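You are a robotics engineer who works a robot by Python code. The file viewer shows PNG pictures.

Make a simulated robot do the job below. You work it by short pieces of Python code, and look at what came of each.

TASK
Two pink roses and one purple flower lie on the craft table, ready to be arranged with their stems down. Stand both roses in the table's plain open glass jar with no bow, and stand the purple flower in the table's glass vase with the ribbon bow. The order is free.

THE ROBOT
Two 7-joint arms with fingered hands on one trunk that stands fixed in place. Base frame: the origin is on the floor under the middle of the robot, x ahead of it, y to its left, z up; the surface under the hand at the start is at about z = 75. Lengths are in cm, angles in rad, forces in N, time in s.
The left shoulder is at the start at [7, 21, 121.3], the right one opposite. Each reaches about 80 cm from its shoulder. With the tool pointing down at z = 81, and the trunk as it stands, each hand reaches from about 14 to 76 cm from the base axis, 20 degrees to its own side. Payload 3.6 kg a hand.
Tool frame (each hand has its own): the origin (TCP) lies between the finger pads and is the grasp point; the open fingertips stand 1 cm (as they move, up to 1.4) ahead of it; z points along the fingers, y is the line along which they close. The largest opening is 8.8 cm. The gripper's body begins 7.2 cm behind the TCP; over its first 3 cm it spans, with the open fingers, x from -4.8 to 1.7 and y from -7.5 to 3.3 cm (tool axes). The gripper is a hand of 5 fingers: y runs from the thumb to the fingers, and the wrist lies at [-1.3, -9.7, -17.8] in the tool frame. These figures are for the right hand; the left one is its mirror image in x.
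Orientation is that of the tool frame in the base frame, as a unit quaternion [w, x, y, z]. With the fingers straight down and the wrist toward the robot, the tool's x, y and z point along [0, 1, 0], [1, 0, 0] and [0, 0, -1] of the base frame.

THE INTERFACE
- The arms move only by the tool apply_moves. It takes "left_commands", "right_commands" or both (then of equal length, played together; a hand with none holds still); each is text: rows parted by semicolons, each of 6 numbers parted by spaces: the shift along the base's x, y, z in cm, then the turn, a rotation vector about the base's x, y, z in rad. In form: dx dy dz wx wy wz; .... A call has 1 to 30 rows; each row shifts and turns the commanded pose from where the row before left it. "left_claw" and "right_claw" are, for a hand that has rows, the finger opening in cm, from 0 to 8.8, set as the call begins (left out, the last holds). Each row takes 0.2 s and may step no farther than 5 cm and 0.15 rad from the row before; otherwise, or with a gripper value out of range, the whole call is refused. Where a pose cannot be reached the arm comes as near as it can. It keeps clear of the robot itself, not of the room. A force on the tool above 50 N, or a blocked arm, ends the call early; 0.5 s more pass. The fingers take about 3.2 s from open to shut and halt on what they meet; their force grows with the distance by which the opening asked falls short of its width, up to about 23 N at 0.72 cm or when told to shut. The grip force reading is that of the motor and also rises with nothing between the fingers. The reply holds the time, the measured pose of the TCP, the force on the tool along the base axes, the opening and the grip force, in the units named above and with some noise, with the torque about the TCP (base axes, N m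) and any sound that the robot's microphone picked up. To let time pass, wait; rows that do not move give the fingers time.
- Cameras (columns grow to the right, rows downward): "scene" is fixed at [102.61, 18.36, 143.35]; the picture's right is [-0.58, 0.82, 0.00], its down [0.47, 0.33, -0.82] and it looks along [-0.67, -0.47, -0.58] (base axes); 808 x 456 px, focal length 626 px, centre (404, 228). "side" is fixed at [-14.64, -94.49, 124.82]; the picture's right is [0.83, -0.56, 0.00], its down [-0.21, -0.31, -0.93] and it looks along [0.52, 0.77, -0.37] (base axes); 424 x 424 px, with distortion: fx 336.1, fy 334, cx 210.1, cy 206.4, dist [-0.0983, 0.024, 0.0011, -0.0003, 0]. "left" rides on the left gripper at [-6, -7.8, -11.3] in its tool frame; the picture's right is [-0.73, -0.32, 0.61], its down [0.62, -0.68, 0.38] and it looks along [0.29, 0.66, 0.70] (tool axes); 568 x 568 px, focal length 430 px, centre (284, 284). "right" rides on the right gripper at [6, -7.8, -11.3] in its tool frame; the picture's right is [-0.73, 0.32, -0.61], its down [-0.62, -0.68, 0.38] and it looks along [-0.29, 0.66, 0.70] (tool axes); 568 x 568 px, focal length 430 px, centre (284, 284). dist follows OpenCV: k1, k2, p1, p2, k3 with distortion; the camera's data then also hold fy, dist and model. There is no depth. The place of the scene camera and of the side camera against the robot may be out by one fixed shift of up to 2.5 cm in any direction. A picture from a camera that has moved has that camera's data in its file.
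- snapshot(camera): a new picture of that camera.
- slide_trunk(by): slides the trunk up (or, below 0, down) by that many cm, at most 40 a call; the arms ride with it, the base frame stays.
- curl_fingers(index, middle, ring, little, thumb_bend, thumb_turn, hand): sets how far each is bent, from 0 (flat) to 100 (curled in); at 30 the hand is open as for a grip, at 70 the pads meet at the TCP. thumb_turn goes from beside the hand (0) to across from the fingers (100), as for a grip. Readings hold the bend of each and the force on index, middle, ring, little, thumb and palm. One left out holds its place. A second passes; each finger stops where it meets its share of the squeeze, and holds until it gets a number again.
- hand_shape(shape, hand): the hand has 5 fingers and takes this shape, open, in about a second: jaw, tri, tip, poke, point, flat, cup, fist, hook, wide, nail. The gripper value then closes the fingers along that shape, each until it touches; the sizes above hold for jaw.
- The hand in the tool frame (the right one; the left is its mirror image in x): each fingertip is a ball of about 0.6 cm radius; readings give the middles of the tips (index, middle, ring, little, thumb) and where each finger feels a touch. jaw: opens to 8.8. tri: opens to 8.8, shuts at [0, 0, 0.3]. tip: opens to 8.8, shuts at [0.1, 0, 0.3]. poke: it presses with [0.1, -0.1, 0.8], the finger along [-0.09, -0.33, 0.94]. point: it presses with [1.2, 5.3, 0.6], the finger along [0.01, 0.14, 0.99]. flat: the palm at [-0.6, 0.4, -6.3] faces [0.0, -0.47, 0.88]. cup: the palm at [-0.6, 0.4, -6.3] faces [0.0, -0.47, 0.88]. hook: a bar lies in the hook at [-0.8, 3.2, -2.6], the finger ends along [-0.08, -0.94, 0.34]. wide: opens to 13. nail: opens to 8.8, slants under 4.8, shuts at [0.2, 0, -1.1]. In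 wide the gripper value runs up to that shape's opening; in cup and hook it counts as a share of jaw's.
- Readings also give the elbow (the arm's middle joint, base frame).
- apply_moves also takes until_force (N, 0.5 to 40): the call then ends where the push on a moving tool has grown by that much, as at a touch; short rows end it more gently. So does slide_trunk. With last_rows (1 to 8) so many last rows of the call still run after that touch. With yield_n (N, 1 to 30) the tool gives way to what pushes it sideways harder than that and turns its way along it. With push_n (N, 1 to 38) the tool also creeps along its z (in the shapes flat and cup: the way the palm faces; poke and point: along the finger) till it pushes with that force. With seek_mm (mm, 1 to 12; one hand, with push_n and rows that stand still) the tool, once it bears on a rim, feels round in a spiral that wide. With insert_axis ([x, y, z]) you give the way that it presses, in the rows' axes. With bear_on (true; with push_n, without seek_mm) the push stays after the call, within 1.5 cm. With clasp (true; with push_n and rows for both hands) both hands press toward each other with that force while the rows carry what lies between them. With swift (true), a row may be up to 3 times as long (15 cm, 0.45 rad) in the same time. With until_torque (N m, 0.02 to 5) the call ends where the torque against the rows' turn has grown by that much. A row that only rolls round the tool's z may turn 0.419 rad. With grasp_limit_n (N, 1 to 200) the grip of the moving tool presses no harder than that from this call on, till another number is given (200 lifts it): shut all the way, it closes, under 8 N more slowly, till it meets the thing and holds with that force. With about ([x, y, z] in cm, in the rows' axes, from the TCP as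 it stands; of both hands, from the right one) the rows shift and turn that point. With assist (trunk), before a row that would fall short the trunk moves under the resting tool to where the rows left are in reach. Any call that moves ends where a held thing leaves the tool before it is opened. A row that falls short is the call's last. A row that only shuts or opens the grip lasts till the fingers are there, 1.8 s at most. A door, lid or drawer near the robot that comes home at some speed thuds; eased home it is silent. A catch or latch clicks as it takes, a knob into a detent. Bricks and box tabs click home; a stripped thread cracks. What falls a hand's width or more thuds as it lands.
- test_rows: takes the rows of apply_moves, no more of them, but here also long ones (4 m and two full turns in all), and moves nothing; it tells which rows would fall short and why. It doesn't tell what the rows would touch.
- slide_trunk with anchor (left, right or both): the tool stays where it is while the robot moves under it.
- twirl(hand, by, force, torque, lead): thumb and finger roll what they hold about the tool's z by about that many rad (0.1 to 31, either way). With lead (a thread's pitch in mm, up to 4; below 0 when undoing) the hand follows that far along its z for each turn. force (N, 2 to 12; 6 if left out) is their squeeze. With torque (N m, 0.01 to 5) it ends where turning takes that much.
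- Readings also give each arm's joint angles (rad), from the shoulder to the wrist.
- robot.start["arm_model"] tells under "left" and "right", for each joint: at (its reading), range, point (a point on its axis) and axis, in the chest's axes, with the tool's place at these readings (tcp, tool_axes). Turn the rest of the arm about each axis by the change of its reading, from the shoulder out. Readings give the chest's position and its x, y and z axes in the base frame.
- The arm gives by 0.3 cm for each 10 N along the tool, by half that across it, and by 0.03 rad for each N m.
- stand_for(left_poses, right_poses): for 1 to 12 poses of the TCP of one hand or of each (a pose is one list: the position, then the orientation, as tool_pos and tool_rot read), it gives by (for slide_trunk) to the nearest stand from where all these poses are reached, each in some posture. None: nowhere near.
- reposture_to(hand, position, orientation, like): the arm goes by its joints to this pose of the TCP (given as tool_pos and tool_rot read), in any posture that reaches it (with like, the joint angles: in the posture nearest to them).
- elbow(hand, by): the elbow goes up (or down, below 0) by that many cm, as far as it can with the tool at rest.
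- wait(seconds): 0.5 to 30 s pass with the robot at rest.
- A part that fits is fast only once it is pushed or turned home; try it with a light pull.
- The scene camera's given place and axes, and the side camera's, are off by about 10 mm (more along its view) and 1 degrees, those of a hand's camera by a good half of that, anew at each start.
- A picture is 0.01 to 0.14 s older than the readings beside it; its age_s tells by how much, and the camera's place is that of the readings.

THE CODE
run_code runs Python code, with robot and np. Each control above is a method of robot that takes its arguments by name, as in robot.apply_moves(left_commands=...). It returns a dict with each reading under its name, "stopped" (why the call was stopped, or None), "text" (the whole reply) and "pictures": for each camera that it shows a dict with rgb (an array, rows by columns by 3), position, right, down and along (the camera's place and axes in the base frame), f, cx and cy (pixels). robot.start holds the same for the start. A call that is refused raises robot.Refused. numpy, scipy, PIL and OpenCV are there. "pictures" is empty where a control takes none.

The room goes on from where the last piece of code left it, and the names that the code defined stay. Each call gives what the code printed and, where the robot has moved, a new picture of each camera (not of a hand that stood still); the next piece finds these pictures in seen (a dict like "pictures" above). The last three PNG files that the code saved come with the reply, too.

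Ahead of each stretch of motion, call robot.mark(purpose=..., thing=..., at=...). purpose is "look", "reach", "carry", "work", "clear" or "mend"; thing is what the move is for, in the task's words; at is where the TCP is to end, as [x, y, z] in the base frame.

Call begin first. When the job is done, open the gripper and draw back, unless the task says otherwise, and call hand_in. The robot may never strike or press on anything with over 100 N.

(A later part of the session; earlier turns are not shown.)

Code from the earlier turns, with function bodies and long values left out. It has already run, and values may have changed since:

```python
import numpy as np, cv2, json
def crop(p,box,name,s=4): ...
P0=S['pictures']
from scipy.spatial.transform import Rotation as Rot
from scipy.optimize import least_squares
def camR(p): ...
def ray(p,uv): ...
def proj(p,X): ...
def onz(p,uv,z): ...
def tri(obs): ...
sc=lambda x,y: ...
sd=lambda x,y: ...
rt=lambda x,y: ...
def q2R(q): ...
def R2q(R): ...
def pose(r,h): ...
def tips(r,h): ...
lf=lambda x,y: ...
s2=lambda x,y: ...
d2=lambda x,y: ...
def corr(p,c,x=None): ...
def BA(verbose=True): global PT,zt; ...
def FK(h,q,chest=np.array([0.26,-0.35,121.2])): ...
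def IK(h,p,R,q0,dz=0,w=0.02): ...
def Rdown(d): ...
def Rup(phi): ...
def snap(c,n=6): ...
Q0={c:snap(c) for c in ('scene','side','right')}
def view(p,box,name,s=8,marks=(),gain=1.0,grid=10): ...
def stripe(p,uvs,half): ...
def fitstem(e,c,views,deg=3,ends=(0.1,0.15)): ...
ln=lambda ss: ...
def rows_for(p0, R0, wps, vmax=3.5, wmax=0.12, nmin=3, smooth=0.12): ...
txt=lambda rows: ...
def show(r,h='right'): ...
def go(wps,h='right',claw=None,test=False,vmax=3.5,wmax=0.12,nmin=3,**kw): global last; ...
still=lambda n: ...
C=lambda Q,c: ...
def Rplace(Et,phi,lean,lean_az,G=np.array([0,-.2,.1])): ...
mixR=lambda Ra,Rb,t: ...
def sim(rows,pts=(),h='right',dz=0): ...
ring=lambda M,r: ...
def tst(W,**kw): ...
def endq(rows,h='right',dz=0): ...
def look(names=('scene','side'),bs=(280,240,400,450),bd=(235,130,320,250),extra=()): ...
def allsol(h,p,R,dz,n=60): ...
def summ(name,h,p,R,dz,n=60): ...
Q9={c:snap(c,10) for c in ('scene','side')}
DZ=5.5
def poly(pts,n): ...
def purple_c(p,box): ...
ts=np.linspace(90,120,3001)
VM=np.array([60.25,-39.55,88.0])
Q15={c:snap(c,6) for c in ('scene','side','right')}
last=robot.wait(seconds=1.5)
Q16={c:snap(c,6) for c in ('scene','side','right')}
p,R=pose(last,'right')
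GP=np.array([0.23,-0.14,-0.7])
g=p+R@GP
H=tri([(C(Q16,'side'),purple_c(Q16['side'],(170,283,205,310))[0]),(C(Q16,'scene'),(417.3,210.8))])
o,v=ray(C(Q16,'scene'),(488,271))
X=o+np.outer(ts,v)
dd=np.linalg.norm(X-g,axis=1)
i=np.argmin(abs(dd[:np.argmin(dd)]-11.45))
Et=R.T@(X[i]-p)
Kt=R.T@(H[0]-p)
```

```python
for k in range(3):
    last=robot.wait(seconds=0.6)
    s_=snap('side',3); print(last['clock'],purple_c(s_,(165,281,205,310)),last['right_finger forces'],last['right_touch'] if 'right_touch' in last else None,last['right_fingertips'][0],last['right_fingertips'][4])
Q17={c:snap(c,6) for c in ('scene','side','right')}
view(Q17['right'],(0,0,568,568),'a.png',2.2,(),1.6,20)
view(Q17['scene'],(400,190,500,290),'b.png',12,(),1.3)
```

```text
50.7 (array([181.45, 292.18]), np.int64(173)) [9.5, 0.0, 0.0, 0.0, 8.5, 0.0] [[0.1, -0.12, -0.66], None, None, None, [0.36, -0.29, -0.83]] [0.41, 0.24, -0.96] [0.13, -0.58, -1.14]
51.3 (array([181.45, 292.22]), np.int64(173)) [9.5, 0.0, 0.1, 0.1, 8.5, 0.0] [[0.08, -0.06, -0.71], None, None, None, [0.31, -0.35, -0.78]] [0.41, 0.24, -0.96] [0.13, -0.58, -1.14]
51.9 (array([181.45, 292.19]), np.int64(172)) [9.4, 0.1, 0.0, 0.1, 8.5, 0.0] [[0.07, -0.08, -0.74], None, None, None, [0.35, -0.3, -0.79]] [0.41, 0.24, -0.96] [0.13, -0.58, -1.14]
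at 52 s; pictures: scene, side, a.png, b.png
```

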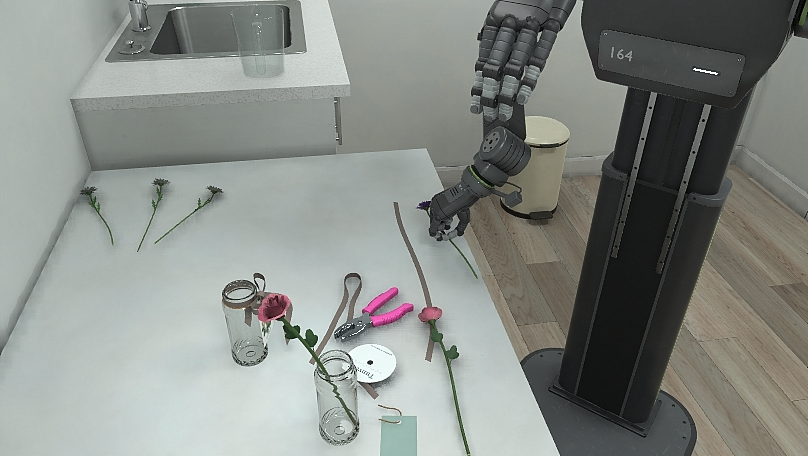

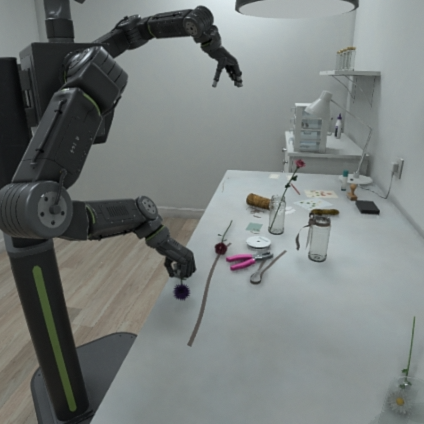

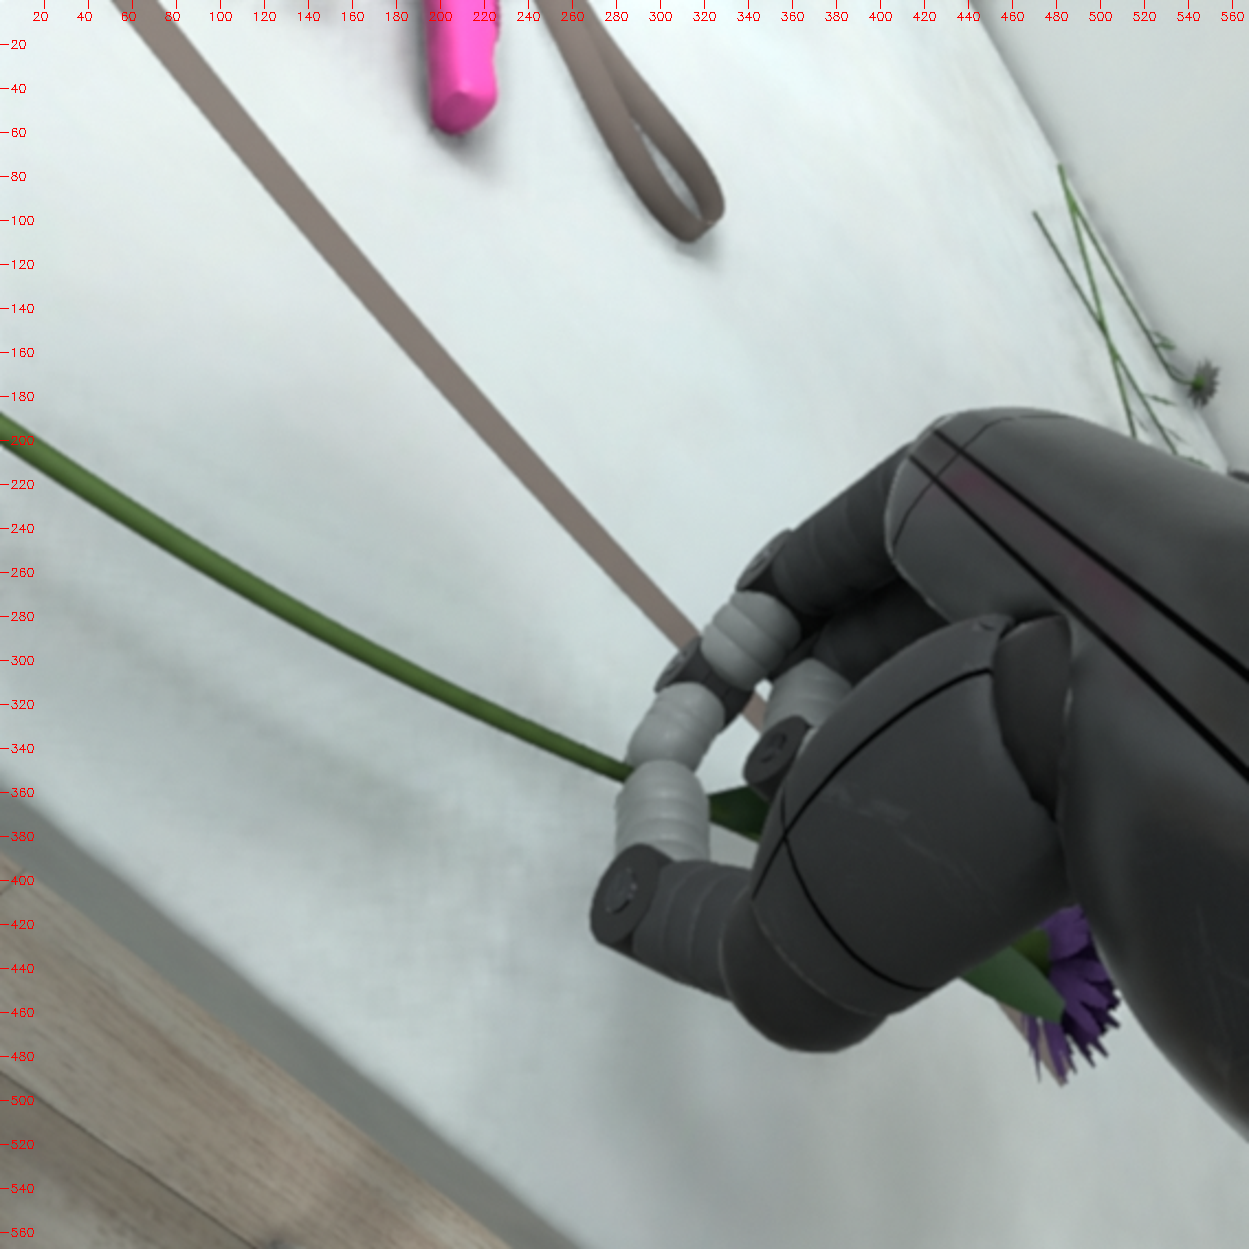

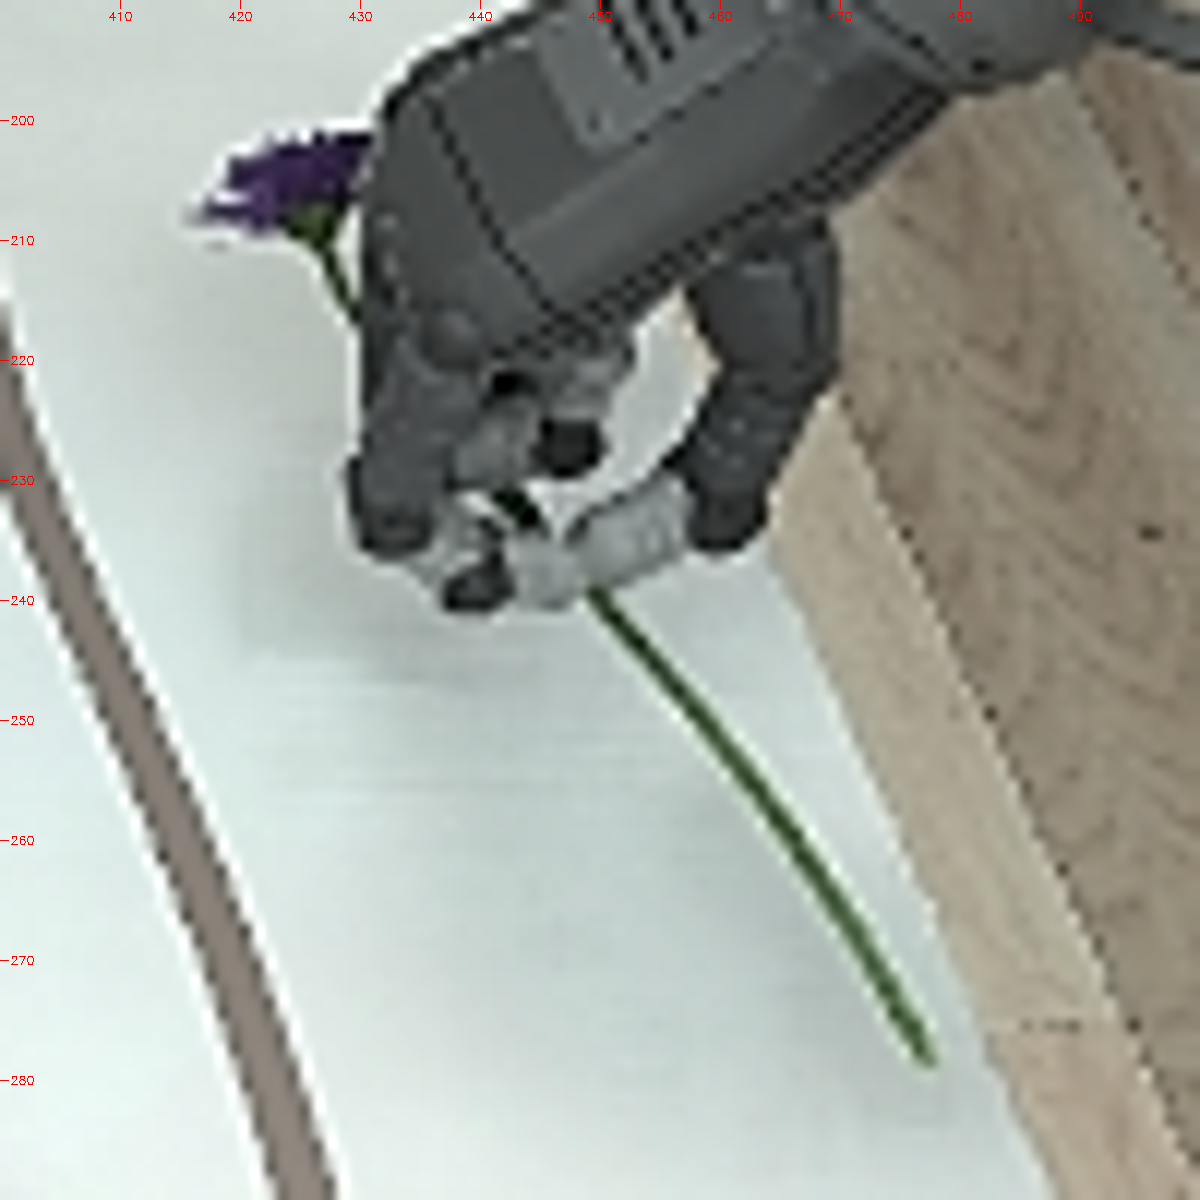

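```python
p,R=pose(last,'right'); g=p+R@GP
H=tri([(C(Q17,'side'),(181.45,292.2)),(C(Q17,'scene'),(425,205.3))]); print(H)
o,v=ray(C(Q17,'scene'),(477.5,278.7)); X=o+np.outer(ts,v); dd=np.linalg.norm(X-g,axis=1)
i=np.argmin(abs(dd[:np.argmin(dd)]-11.45)); Et=R.T@(X[i]-p); Kt=R.T@(H[0]-p); print(X[i],Et,Kt)
RV=Rplace(Et,-40,9,-40,GP); pV=VM+[0,0,2.5]-RV@Et
W=[(p+[3.5,-1,4],mixR(R,RV,.12)),(p+[21,-7,19],mixR(R,RV,.72)),(pV+[-7,1.5,0.5],mixR(R,RV,.97)),(pV,RV)]
ok,t,rows=tst(W,vmax=3,wmax=0.1); print(len(rows),t)
pp,RR=p.copy(),R.copy()
for r in rows:
    pp=pp+r[:3]; RR=Rot.from_rotvec(r[3:]).as_matrix()@RR; print(np.round(pp+RR@Et,1).tolist(),end=' ')
print()
if ok and len(rows)<=30:
    robot.mark(purpose='carry',thing='purple flower',at=[float(v) for v in pV-[0,0,11.5]])
    go(W,vmax=3,wmax=0.1)
Q18=look(names=('scene','side','right'),bs=(180,150,320,375),bd=(280,125,365,270),extra=[VM])
```

```text
(array([ 15.63, -37.27,  80.4 ]), array([0.06, 0.06]))
[ 25.96 -19.34  77.21] [11.55 -1.84 -0.83] [-9.03  1.84 -1.81]
24 every row is in reach
[26.3, -19.4, 77.6] [26.8, -19.5, 78.3] [27.7, -19.7, 79.2] [28.6, -20.0, 80.0] [29.5, -20.5, 80.6] [30.3, -21.1, 81.1] [31.2, -21.8, 81.7] [32.1, -22.5, 82.2] [33.1, -23.3, 82.8] [34.1, -24.3, 83.4] [35.1, -25.3, 84.0] [36.1, -26.3, 84.7] [37.2, -27.5, 85.4] [38.4, -28.7, 86.1] [39.8, -30.0, 86.8] [41.9, -31.3, 87.5] [44.4, -32.6, 88.2] [46.8, -34.0, 89.0] [49.4, -35.4, 89.8] [51.9, -36.7, 90.6] [54.6, -37.9, 90.9] [57.4, -38.7, 90.7] [59.3, -39.3, 90.6] [60.3, -39.6, 90.5] 
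stopped: None | t 57.3
   tool_pos [62.26, -41.23, 101.81]
   tool_rot [0.629, 0.313, 0.689, -0.179]
   wrist_force [-0.6, 1.0, -0.1]
   grip_width 0.0
   finger_force 5.1
   finger forces [8.9, 0.0, 0.0, 0.0, 8.8, 0.0]
   fingertips [[0.41, 0.24, -0.96], [-0.69, -0.38, -4.41], [-2.12, -0.54, -5.01], [-3.15, -0.68, -5.5], [0.13, -0.58, -1.14]]
   joint angles [0.312, 0.99, -0.59, 1.66, 2.342, 0.469, -2.672]
   elbow [14.8, -46.04, 109.9]
   chest [0.27, -0.14, 126.72]
  > right_touch: [[0.18, -0.06, -0.73], -, -, -, [0.28, -0.26, -0.67]]
  > right joints allow a turn about the tool's z of: [4.887, -0.175]
[[ 60.27 -39.68  90.35]
 [ 62.22 -40.57 111.18]
 [ 60.25 -39.55  88.  ]]
at 57 s; pictures: scene, right, side, a.png, b.png
```

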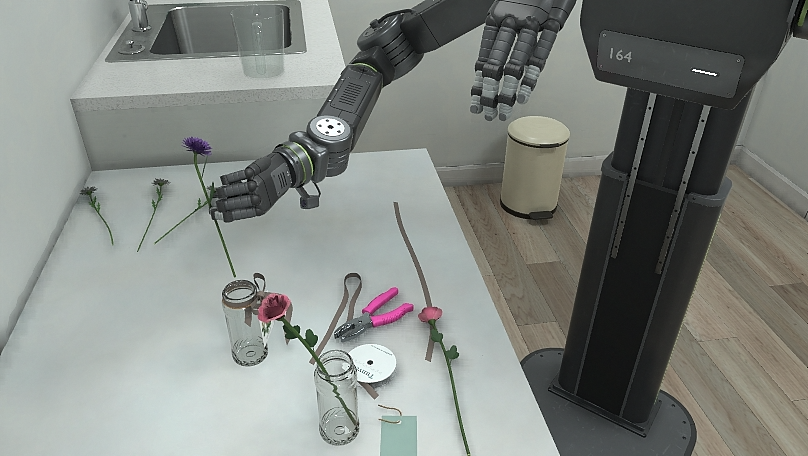

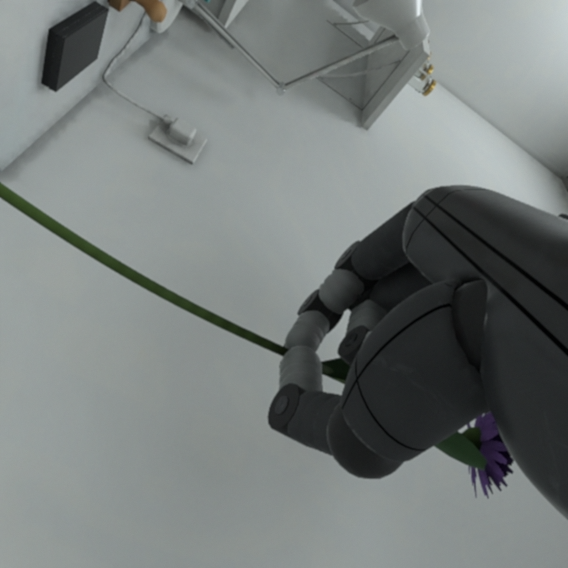

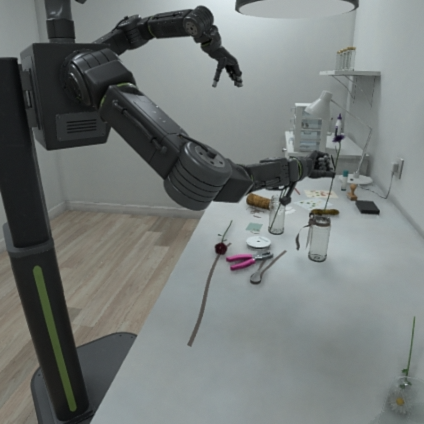

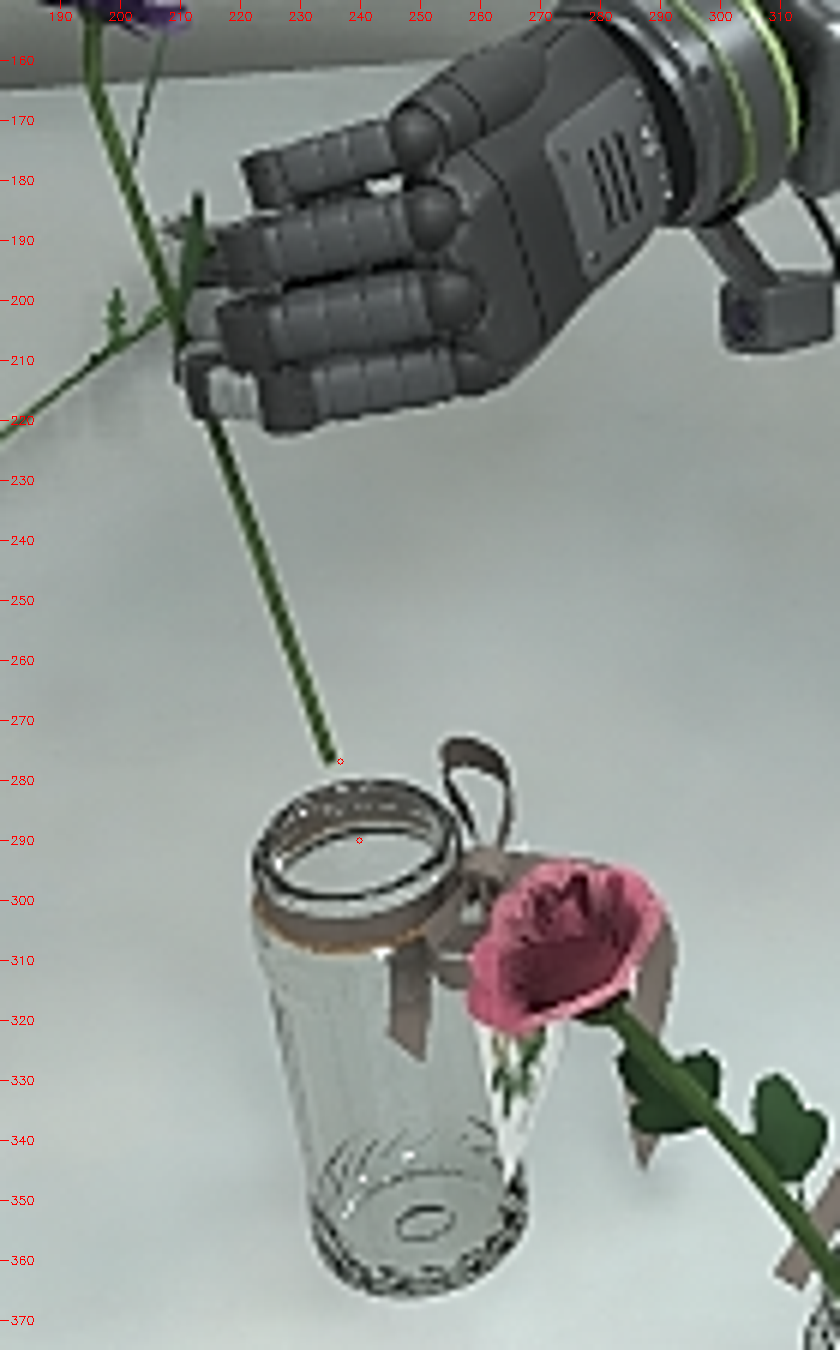

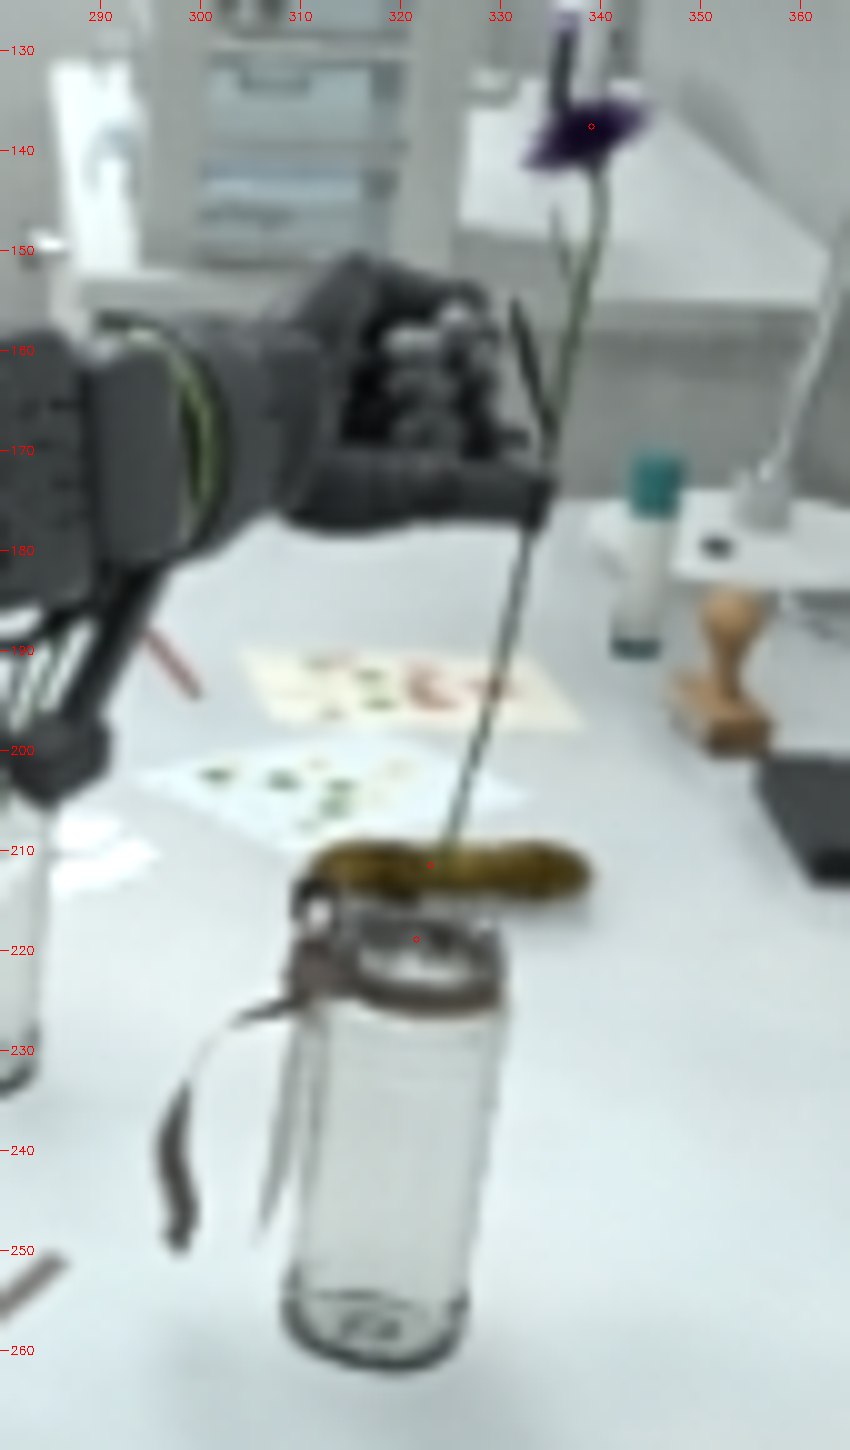

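```python
p,R=pose(last,'right')
E,er=tri([(C(Q18,'scene'),(235,276.8)),(C(Q18,'side'),(324.2,211.5))]); print(E,er)
M,er=tri([(C(Q18,'scene'),(239.3,289.8)),(C(Q18,'side'),(321.8,219))]); print(M,er); VM=M
Et=R.T@(E-p)
Rn=Rplace(Et,-40,9,-10,GP); print(Rn)
d=np.array([np.cos(np.radians(-10)),np.sin(np.radians(-10)),0])
gF=VM+0.8*d; gF[2]=89.9; pF=gF-Rn@GP
ok,t,rows=tst([(pF,Rn)],vmax=1.4); print(t)
pp,RR=p.copy(),R.copy(); worst=0
for r in rows:
    pp=pp+r[:3]; RR=Rot.from_rotvec(r[3:]).as_matrix()@RR; e_=pp+RR@Et; g_=pp+RR@GP
    if e_[2]<88.5:
        x=e_+(g_-e_)*(88-e_[2])/(g_[2]-e_[2]); worst=max(worst,np.linalg.norm((x-VM)[:2]),np.linalg.norm((e_-VM)[:2])-0.5)
print('worst',worst,e_,'cam',pF+Rn@[6,-7.8,-11.3])
if ok and worst<1.1:
    robot.mark(purpose='carry',thing='purple flower',at=[float(v) for v in pF])
    go([(pF,Rn)],vmax=1.4)
Q19=look(names=('scene','side','right'),bs=(180,200,330,375),bd=(270,160,355,270),extra=[VM])
```

```text
[ 60.44 -39.89  90.38] [0.03 0.03]
[ 60.26 -39.61  88.02] [0.03 0.03]
[[-0.06  0.66  0.75]
 [ 0.15  0.75 -0.65]
 [-0.99  0.07 -0.15]]
every row is in reach
worst 0.499069563383379 [ 59.3  -39.44  78.65] cam [ 47.7  -37.72  85.2 ]
stopped: None | t 60.4
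   tool_pos [61.6, -40.04, 90.05]
   tool_rot [0.619, 0.29, 0.701, -0.205]
   wrist_force [0.3, -0.4, 0.2]
   grip_width 0.0
   finger_force 5.1
   finger forces [9.2, 0.0, 0.0, 0.0, 8.9, 0.0]
   fingertips [[0.41, 0.24, -0.96], [-0.69, -0.38, -4.41], [-2.12, -0.54, -5.01], [-3.15, -0.68, -5.5], [0.13, -0.58, -1.14]]
   joint angles [0.246, 0.75, -0.583, 1.351, 1.768, 0.401, -2.318]
   elbow [15.37, -40.5, 104.28]
   chest [0.28, -0.12, 126.71]
  > right_touch: [[0.1, -0.12, -0.75], -, -, -, [0.3, -0.27, -0.65]]
  > right joints allow a turn about the tool's z of: [1.745, 0.0]
[[ 59.17 -39.33  78.68]
 [ 62.05 -38.87  99.36]
 [ 60.26 -39.61  88.02]]
at 60 s; pictures: scene, right, side, a.png, b.png
```

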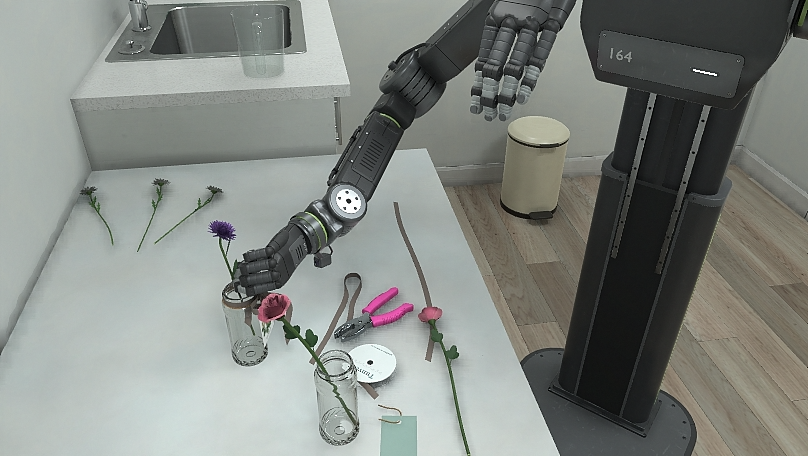

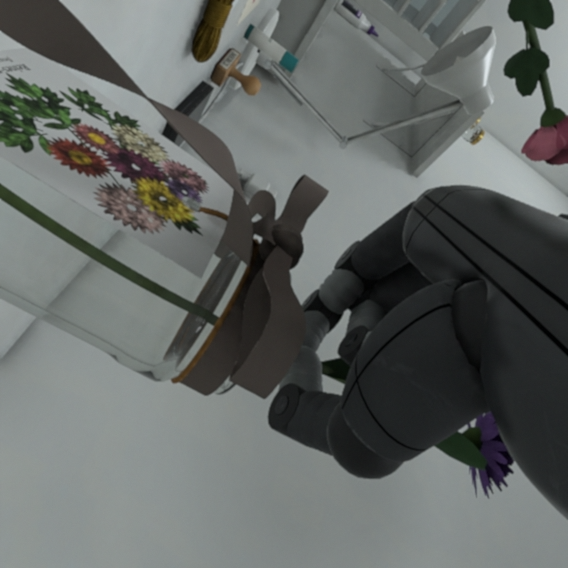

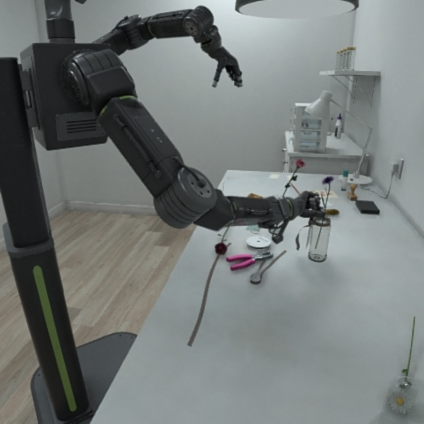

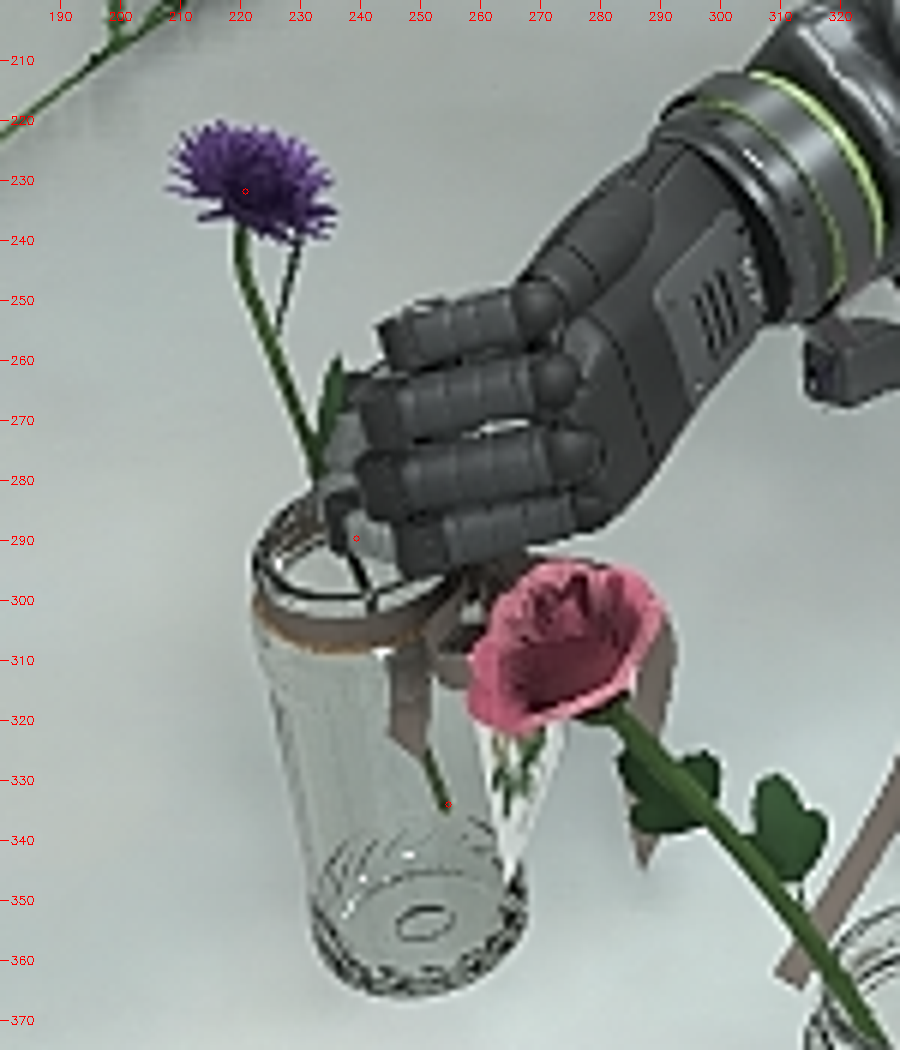

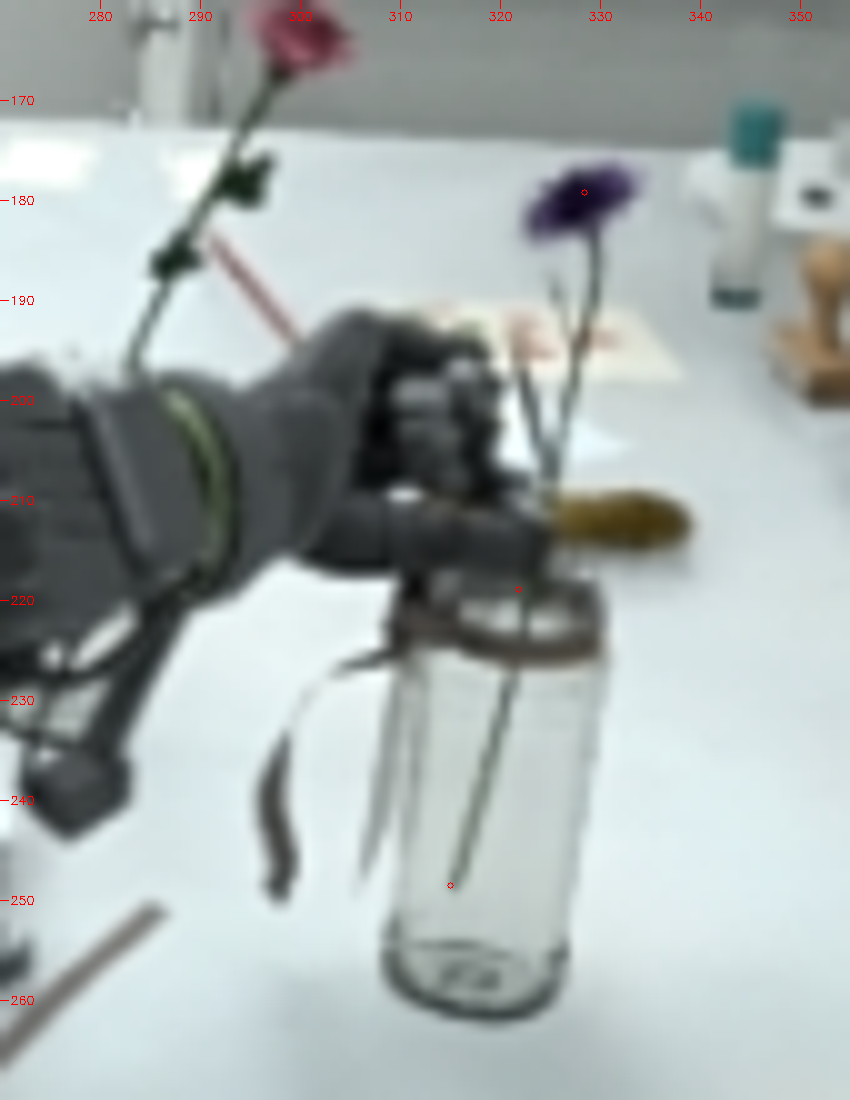

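```python
p,R=pose(last,'right')
robot.mark(purpose='clear',thing='purple flower',at=[float(v) for v in p-R[:,2]*7])
last=robot.apply_moves(right_commands=still(1),right_claw=4.0); show(last)
Q20=look(names=('scene','side','right'),bs=(180,200,330,375),bd=(270,160,355,270),extra=[VM])
e,h_=PT['Bend'],PT['Bhead']; LB=np.linalg.norm(h_-e); print(LB)
lineB=np.array([e+(h_-e)*s/LB for s in (0,5,10,12,14,16,18,20,23.5)]); print(lineB)
view(Q20['scene'],(405,300,485,456),'c.png',8,proj(C(Q20,'scene'),lineB),1.1)
```

```text
stopped: None | t 62.0
   tool_pos [61.59, -40.03, 90.08]
   tool_rot [0.619, 0.29, 0.701, -0.205]
   wrist_force [-0.2, 0.4, -0.1]
   grip_width 4.05
   finger_force 0.1
   finger forces [0.0, 0.0, 0.0, 0.0, 0.0, 0.0]
   fingertips [[0.08, 2.48, -1.03], [-0.75, -0.42, -3.95], [-2.03, -0.6, -4.73], [-3.1, -0.67, -5.34], [0.17, -2.71, -1.04]]
   joint angles [0.246, 0.75, -0.583, 1.353, 1.768, 0.401, -2.32]
   elbow [15.37, -40.5, 104.28]
   chest [0.27, -0.12, 126.71]
  > right joints allow a turn about the tool's z of: [1.745, 0.0]
[[ 59.16 -39.32  78.71]
 [ 62.04 -38.86  99.39]
 [ 60.26 -39.61  88.02]]
25.492870442440687
[[ 56.28  -2.99  75.27]
 [ 52.77  -6.53  75.64]
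 [ 49.26 -10.07  76.01]
 [ 47.85 -11.49  76.16]
 [ 46.45 -12.91  76.31]
 [ 45.04 -14.32  76.46]
 [ 43.64 -15.74  76.6 ]
 [ 42.24 -17.16  76.75]
 [ 39.78 -19.64  77.01]]
at 62 s; pictures: scene, right, side, a.png, b.png, c.png
```

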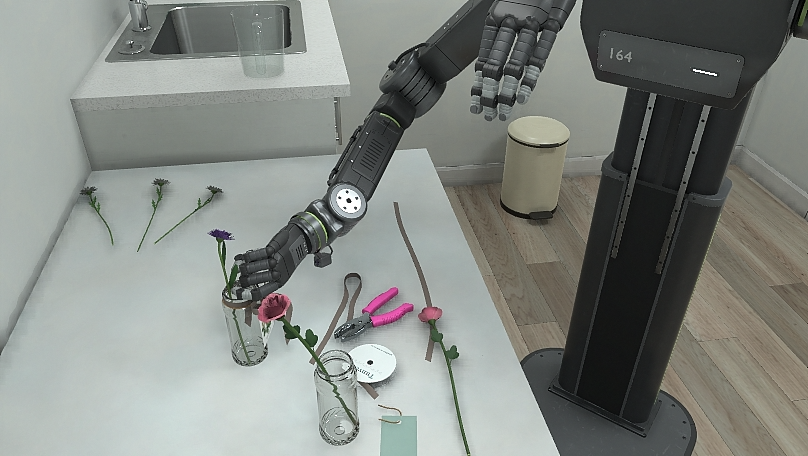

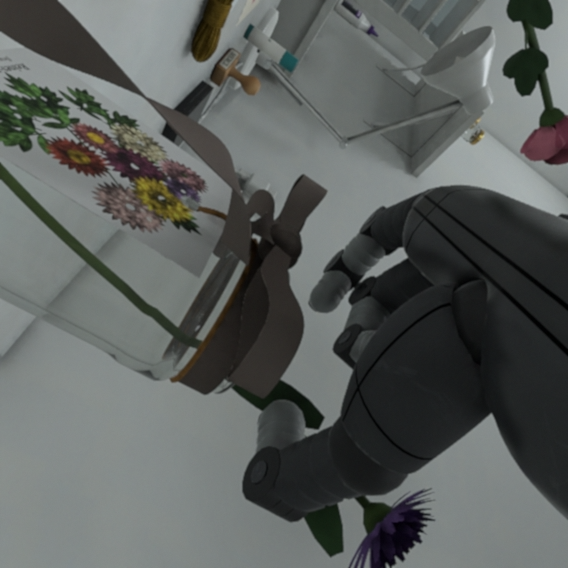

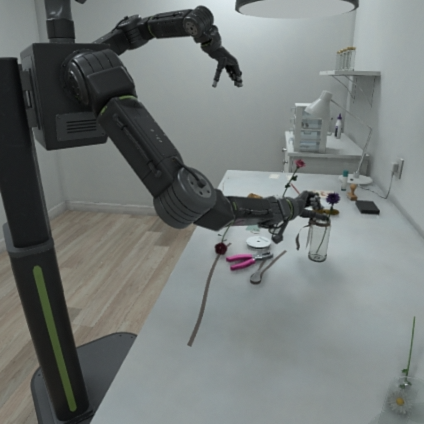

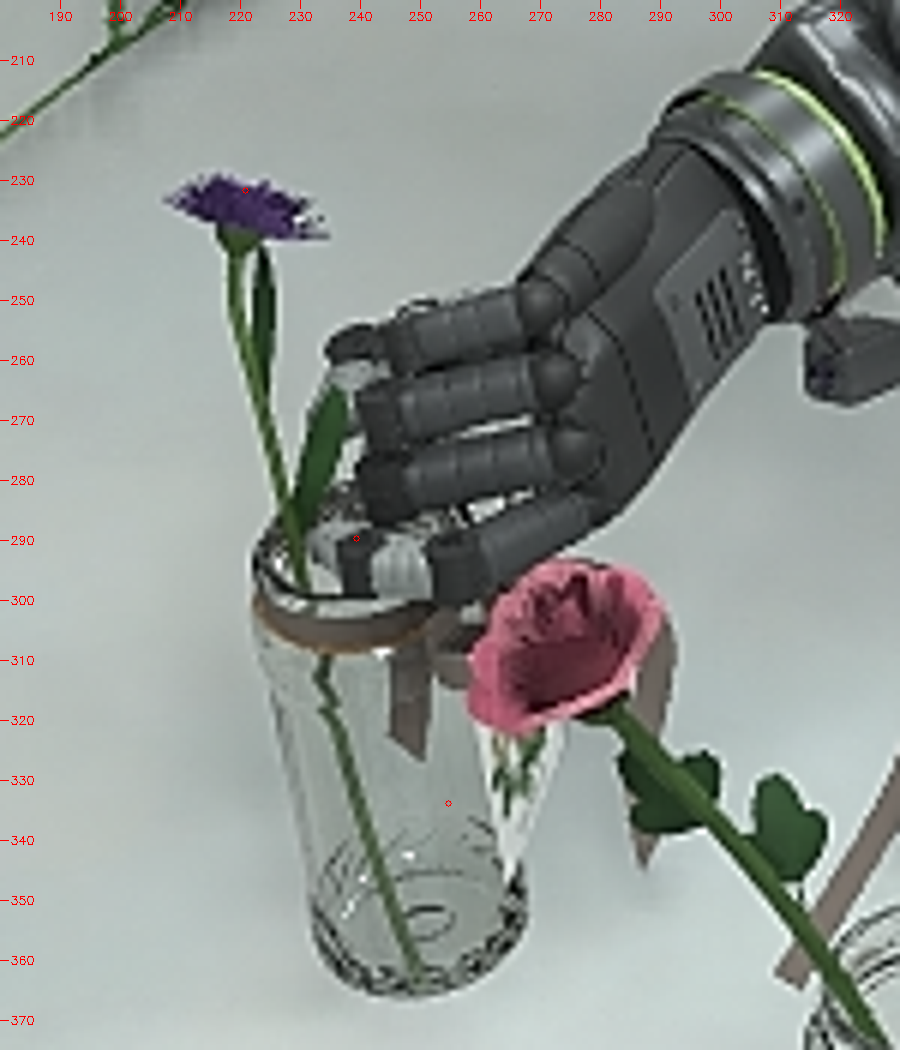

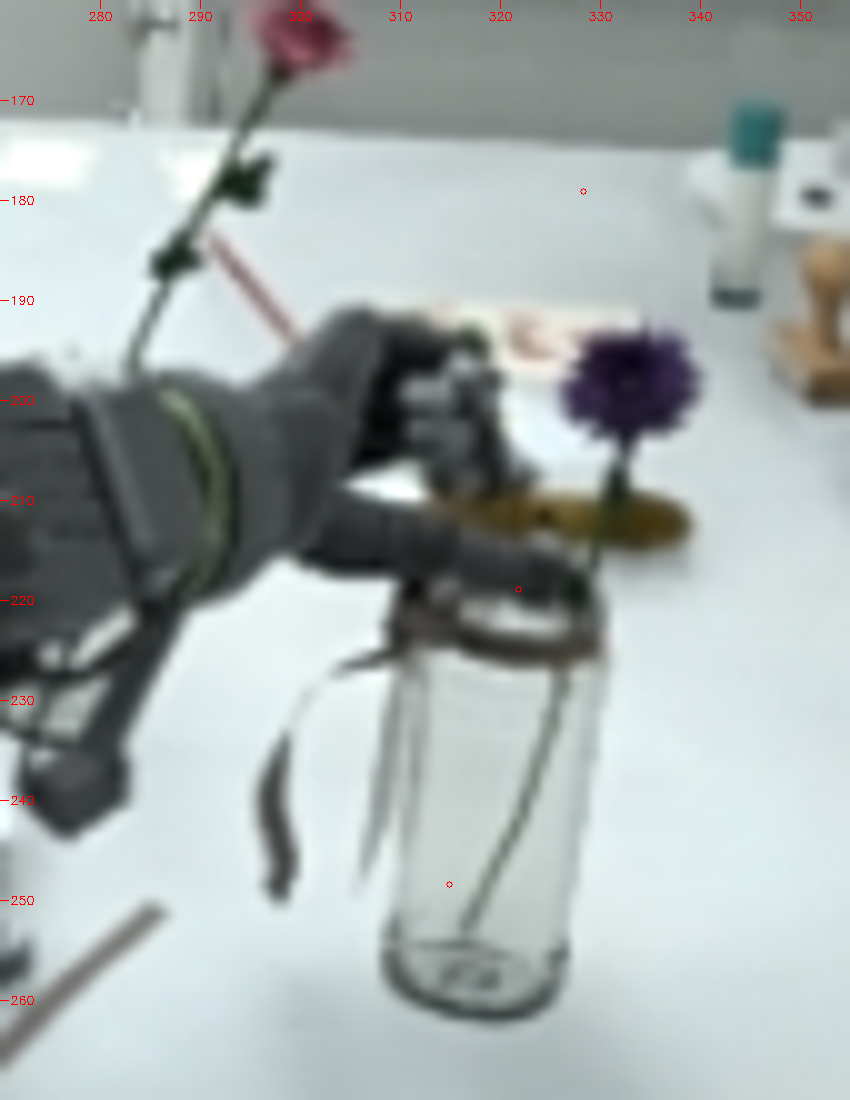

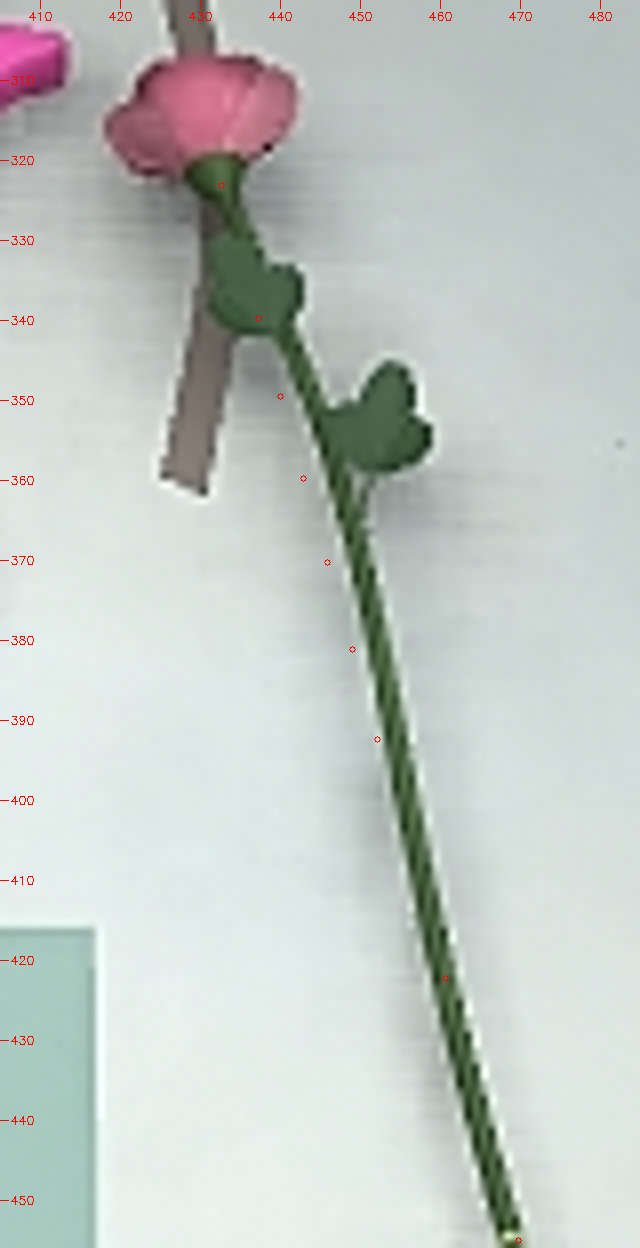

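```python
p,R=pose(last,'right')
pl=corr(P0['left'],'left')
VB=[(C(Q20,'scene'),np.r_[stripe(Q20['scene'],poly([(468,451),(458.5,413),(450.5,372)],14),6)[:,:2],[[443,348],[435,327]]]),
 (C(Q9,'side'),stripe(Q9['side'],poly([(231.5,222),(227.5,229),(223.8,235)],8),3)[:,:2]),
 (pl,stripe(pl,poly([(512,450),(563,465)],6),8)[:,:2])]
cB=fitstem(PT['Bend'],PT['Bhead'],VB,deg=3,ends=(0.1,0.3)); print(cB([0,5,10,13,14,15,16,20]))
gB=cB(14.3); RB=Rdown(cB(13.3)-cB(15.3)); print(RB)
preB=np.r_[gB[:2],82.0]-RB[:,0]*1.0
W=[(p-R[:,2]*6+[0,0,.8],R),(np.array([48,-21,87.5]),mixR(R,RB,.7)),(preB,RB)]
ok,t,rows=tst(W); print(len(rows),t,endq(rows,dz=DZ))
ok2,t,rows2=tst(W+[(np.r_[gB[:2],76.2],RB)]); print(t,endq(rows2,dz=DZ))
```

```text
fit rms 0.27413681247290705
[[ 56.31  -3.03  75.25]
 [ 52.67  -6.49  75.11]
 [ 48.9   -9.79  75.35]
 [ 46.67 -11.78  75.62]
 [ 45.93 -12.46  75.73]
 [ 45.21 -13.14  75.84]
 [ 44.5  -13.83  75.95]
 [ 41.78 -16.74  76.44]]
[[ 0.73  0.68  0.  ]
 [ 0.68 -0.73  0.  ]
 [ 0.    0.   -1.  ]]
21 right hand would fall short: row 19, 20, 21 (row 19: the arm would meet the robot's body; short by 1.3 cm and 0.087 rad; another posture of the arm reaches the last pose; with assist the robot looks for a place from which the rows are in reach) (array([-0.05, -0.31, -0.17,  1.74,  2.31,  1.35, -2.2 ]), np.float64(0.0), array([  8.54, -11.31,  97.61]))
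right hand would fall short: row 19, 20 (row 19: the arm would meet the robot's body; short by 0.7 cm and 0.035 rad; another posture of the arm reaches the last pose; with assist the robot looks for a place from which the rows are in reach) (array([-0.  , -0.24, -0.21,  1.51,  2.33,  1.25, -2.01]), np.float64(0.0), array([  9.9 , -13.45,  97.07]))
at 62 s; pictures: scene, side
```

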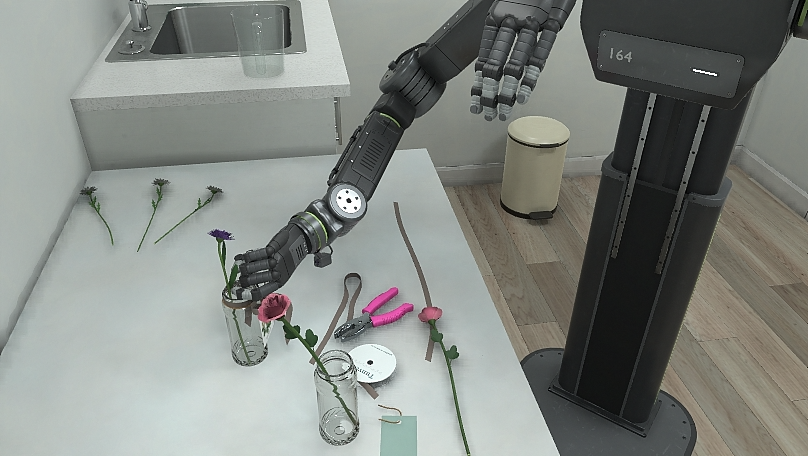

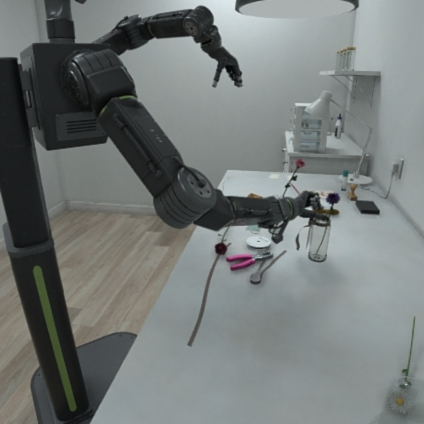

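```python
for az in (43,36):
  RB=Rdown([np.cos(np.radians(az)),np.sin(np.radians(az))])
  for up in (4,6,8,10):
    u=np.array([0,0,up]); pb=np.r_[gB[:2],81.0]-RB[:,0]*1.0
    W=[(p-R[:,2]*7+[0,0,.8],R),(np.array([48,-21,89.5])-u,mixR(R,RB,.7)),(pb-u,RB),(np.r_[gB[:2],76.0]-u,RB)]
    ok,t,rows=tst(W); print(az,up,len(rows),t[:120],endq(rows,dz=DZ)[0])
# ceiling lamp from the side picture and the hand picture at 32 s
Rt=q2R([0.623,0.155,0.756,0.125]); cam=dict(Q20['right']); R20=pose(last,'right')[1]; p20=pose(last,'right')[0]
for k in('right','down','along'): cam[k]=Rt@R20.T@np.array(Q20['right'][k])
cam['position']=np.array([51.06,-21.64,110.23])+Rt@R20.T@(Q20['right']['position']-p20)
ob=[(corr(cam,'right'),uv) for uv in((426,445),(432,492),(448,535),(466,565))]+[(C(Q0,'side'),uv) for uv in((238,10),(297,18),(357,9),(265,16.5),(330,16))]
f=lambda x:[np.linalg.norm(onz(c,uv,x[2])[:2]-x[:2])-x[3] for c,uv in ob]
s=least_squares(f,[85,-11,148,20]); print(s.x,s.fun)
```

```text
43 4 23 every row is in reach [ 0.04 -0.19 -0.24  1.34  2.35  1.17 -1.87]
43 6 23 every row is in reach [ 0.06 -0.17 -0.26  1.24  2.35  1.13 -1.8 ]
43 8 23 every row is in reach [ 0.1  -0.16 -0.28  1.14  2.34  1.09 -1.73]
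43 10 23 every row is in reach [ 0.14 -0.15 -0.29  1.01  2.33  1.04 -1.65]
36 4 24 every row is in reach [ 0.07 -0.23 -0.21  1.29  2.29  1.23 -1.76]
36 6 24 every row is in reach [ 0.09 -0.21 -0.23  1.19  2.3   1.19 -1.69]
36 8 24 every row is in reach [ 0.13 -0.19 -0.25  1.08  2.3   1.15 -1.62]
36 10 24 every row is in reach [ 0.17 -0.18 -0.28  0.95  2.3   1.1  -1.53]
[ 64.72 -20.95 144.57  16.15] [ 0.23  0.1  -0.25 -0.61  0.44  0.16  0.19 -0.82  0.58]
at 62 s; pictures: scene, side
```

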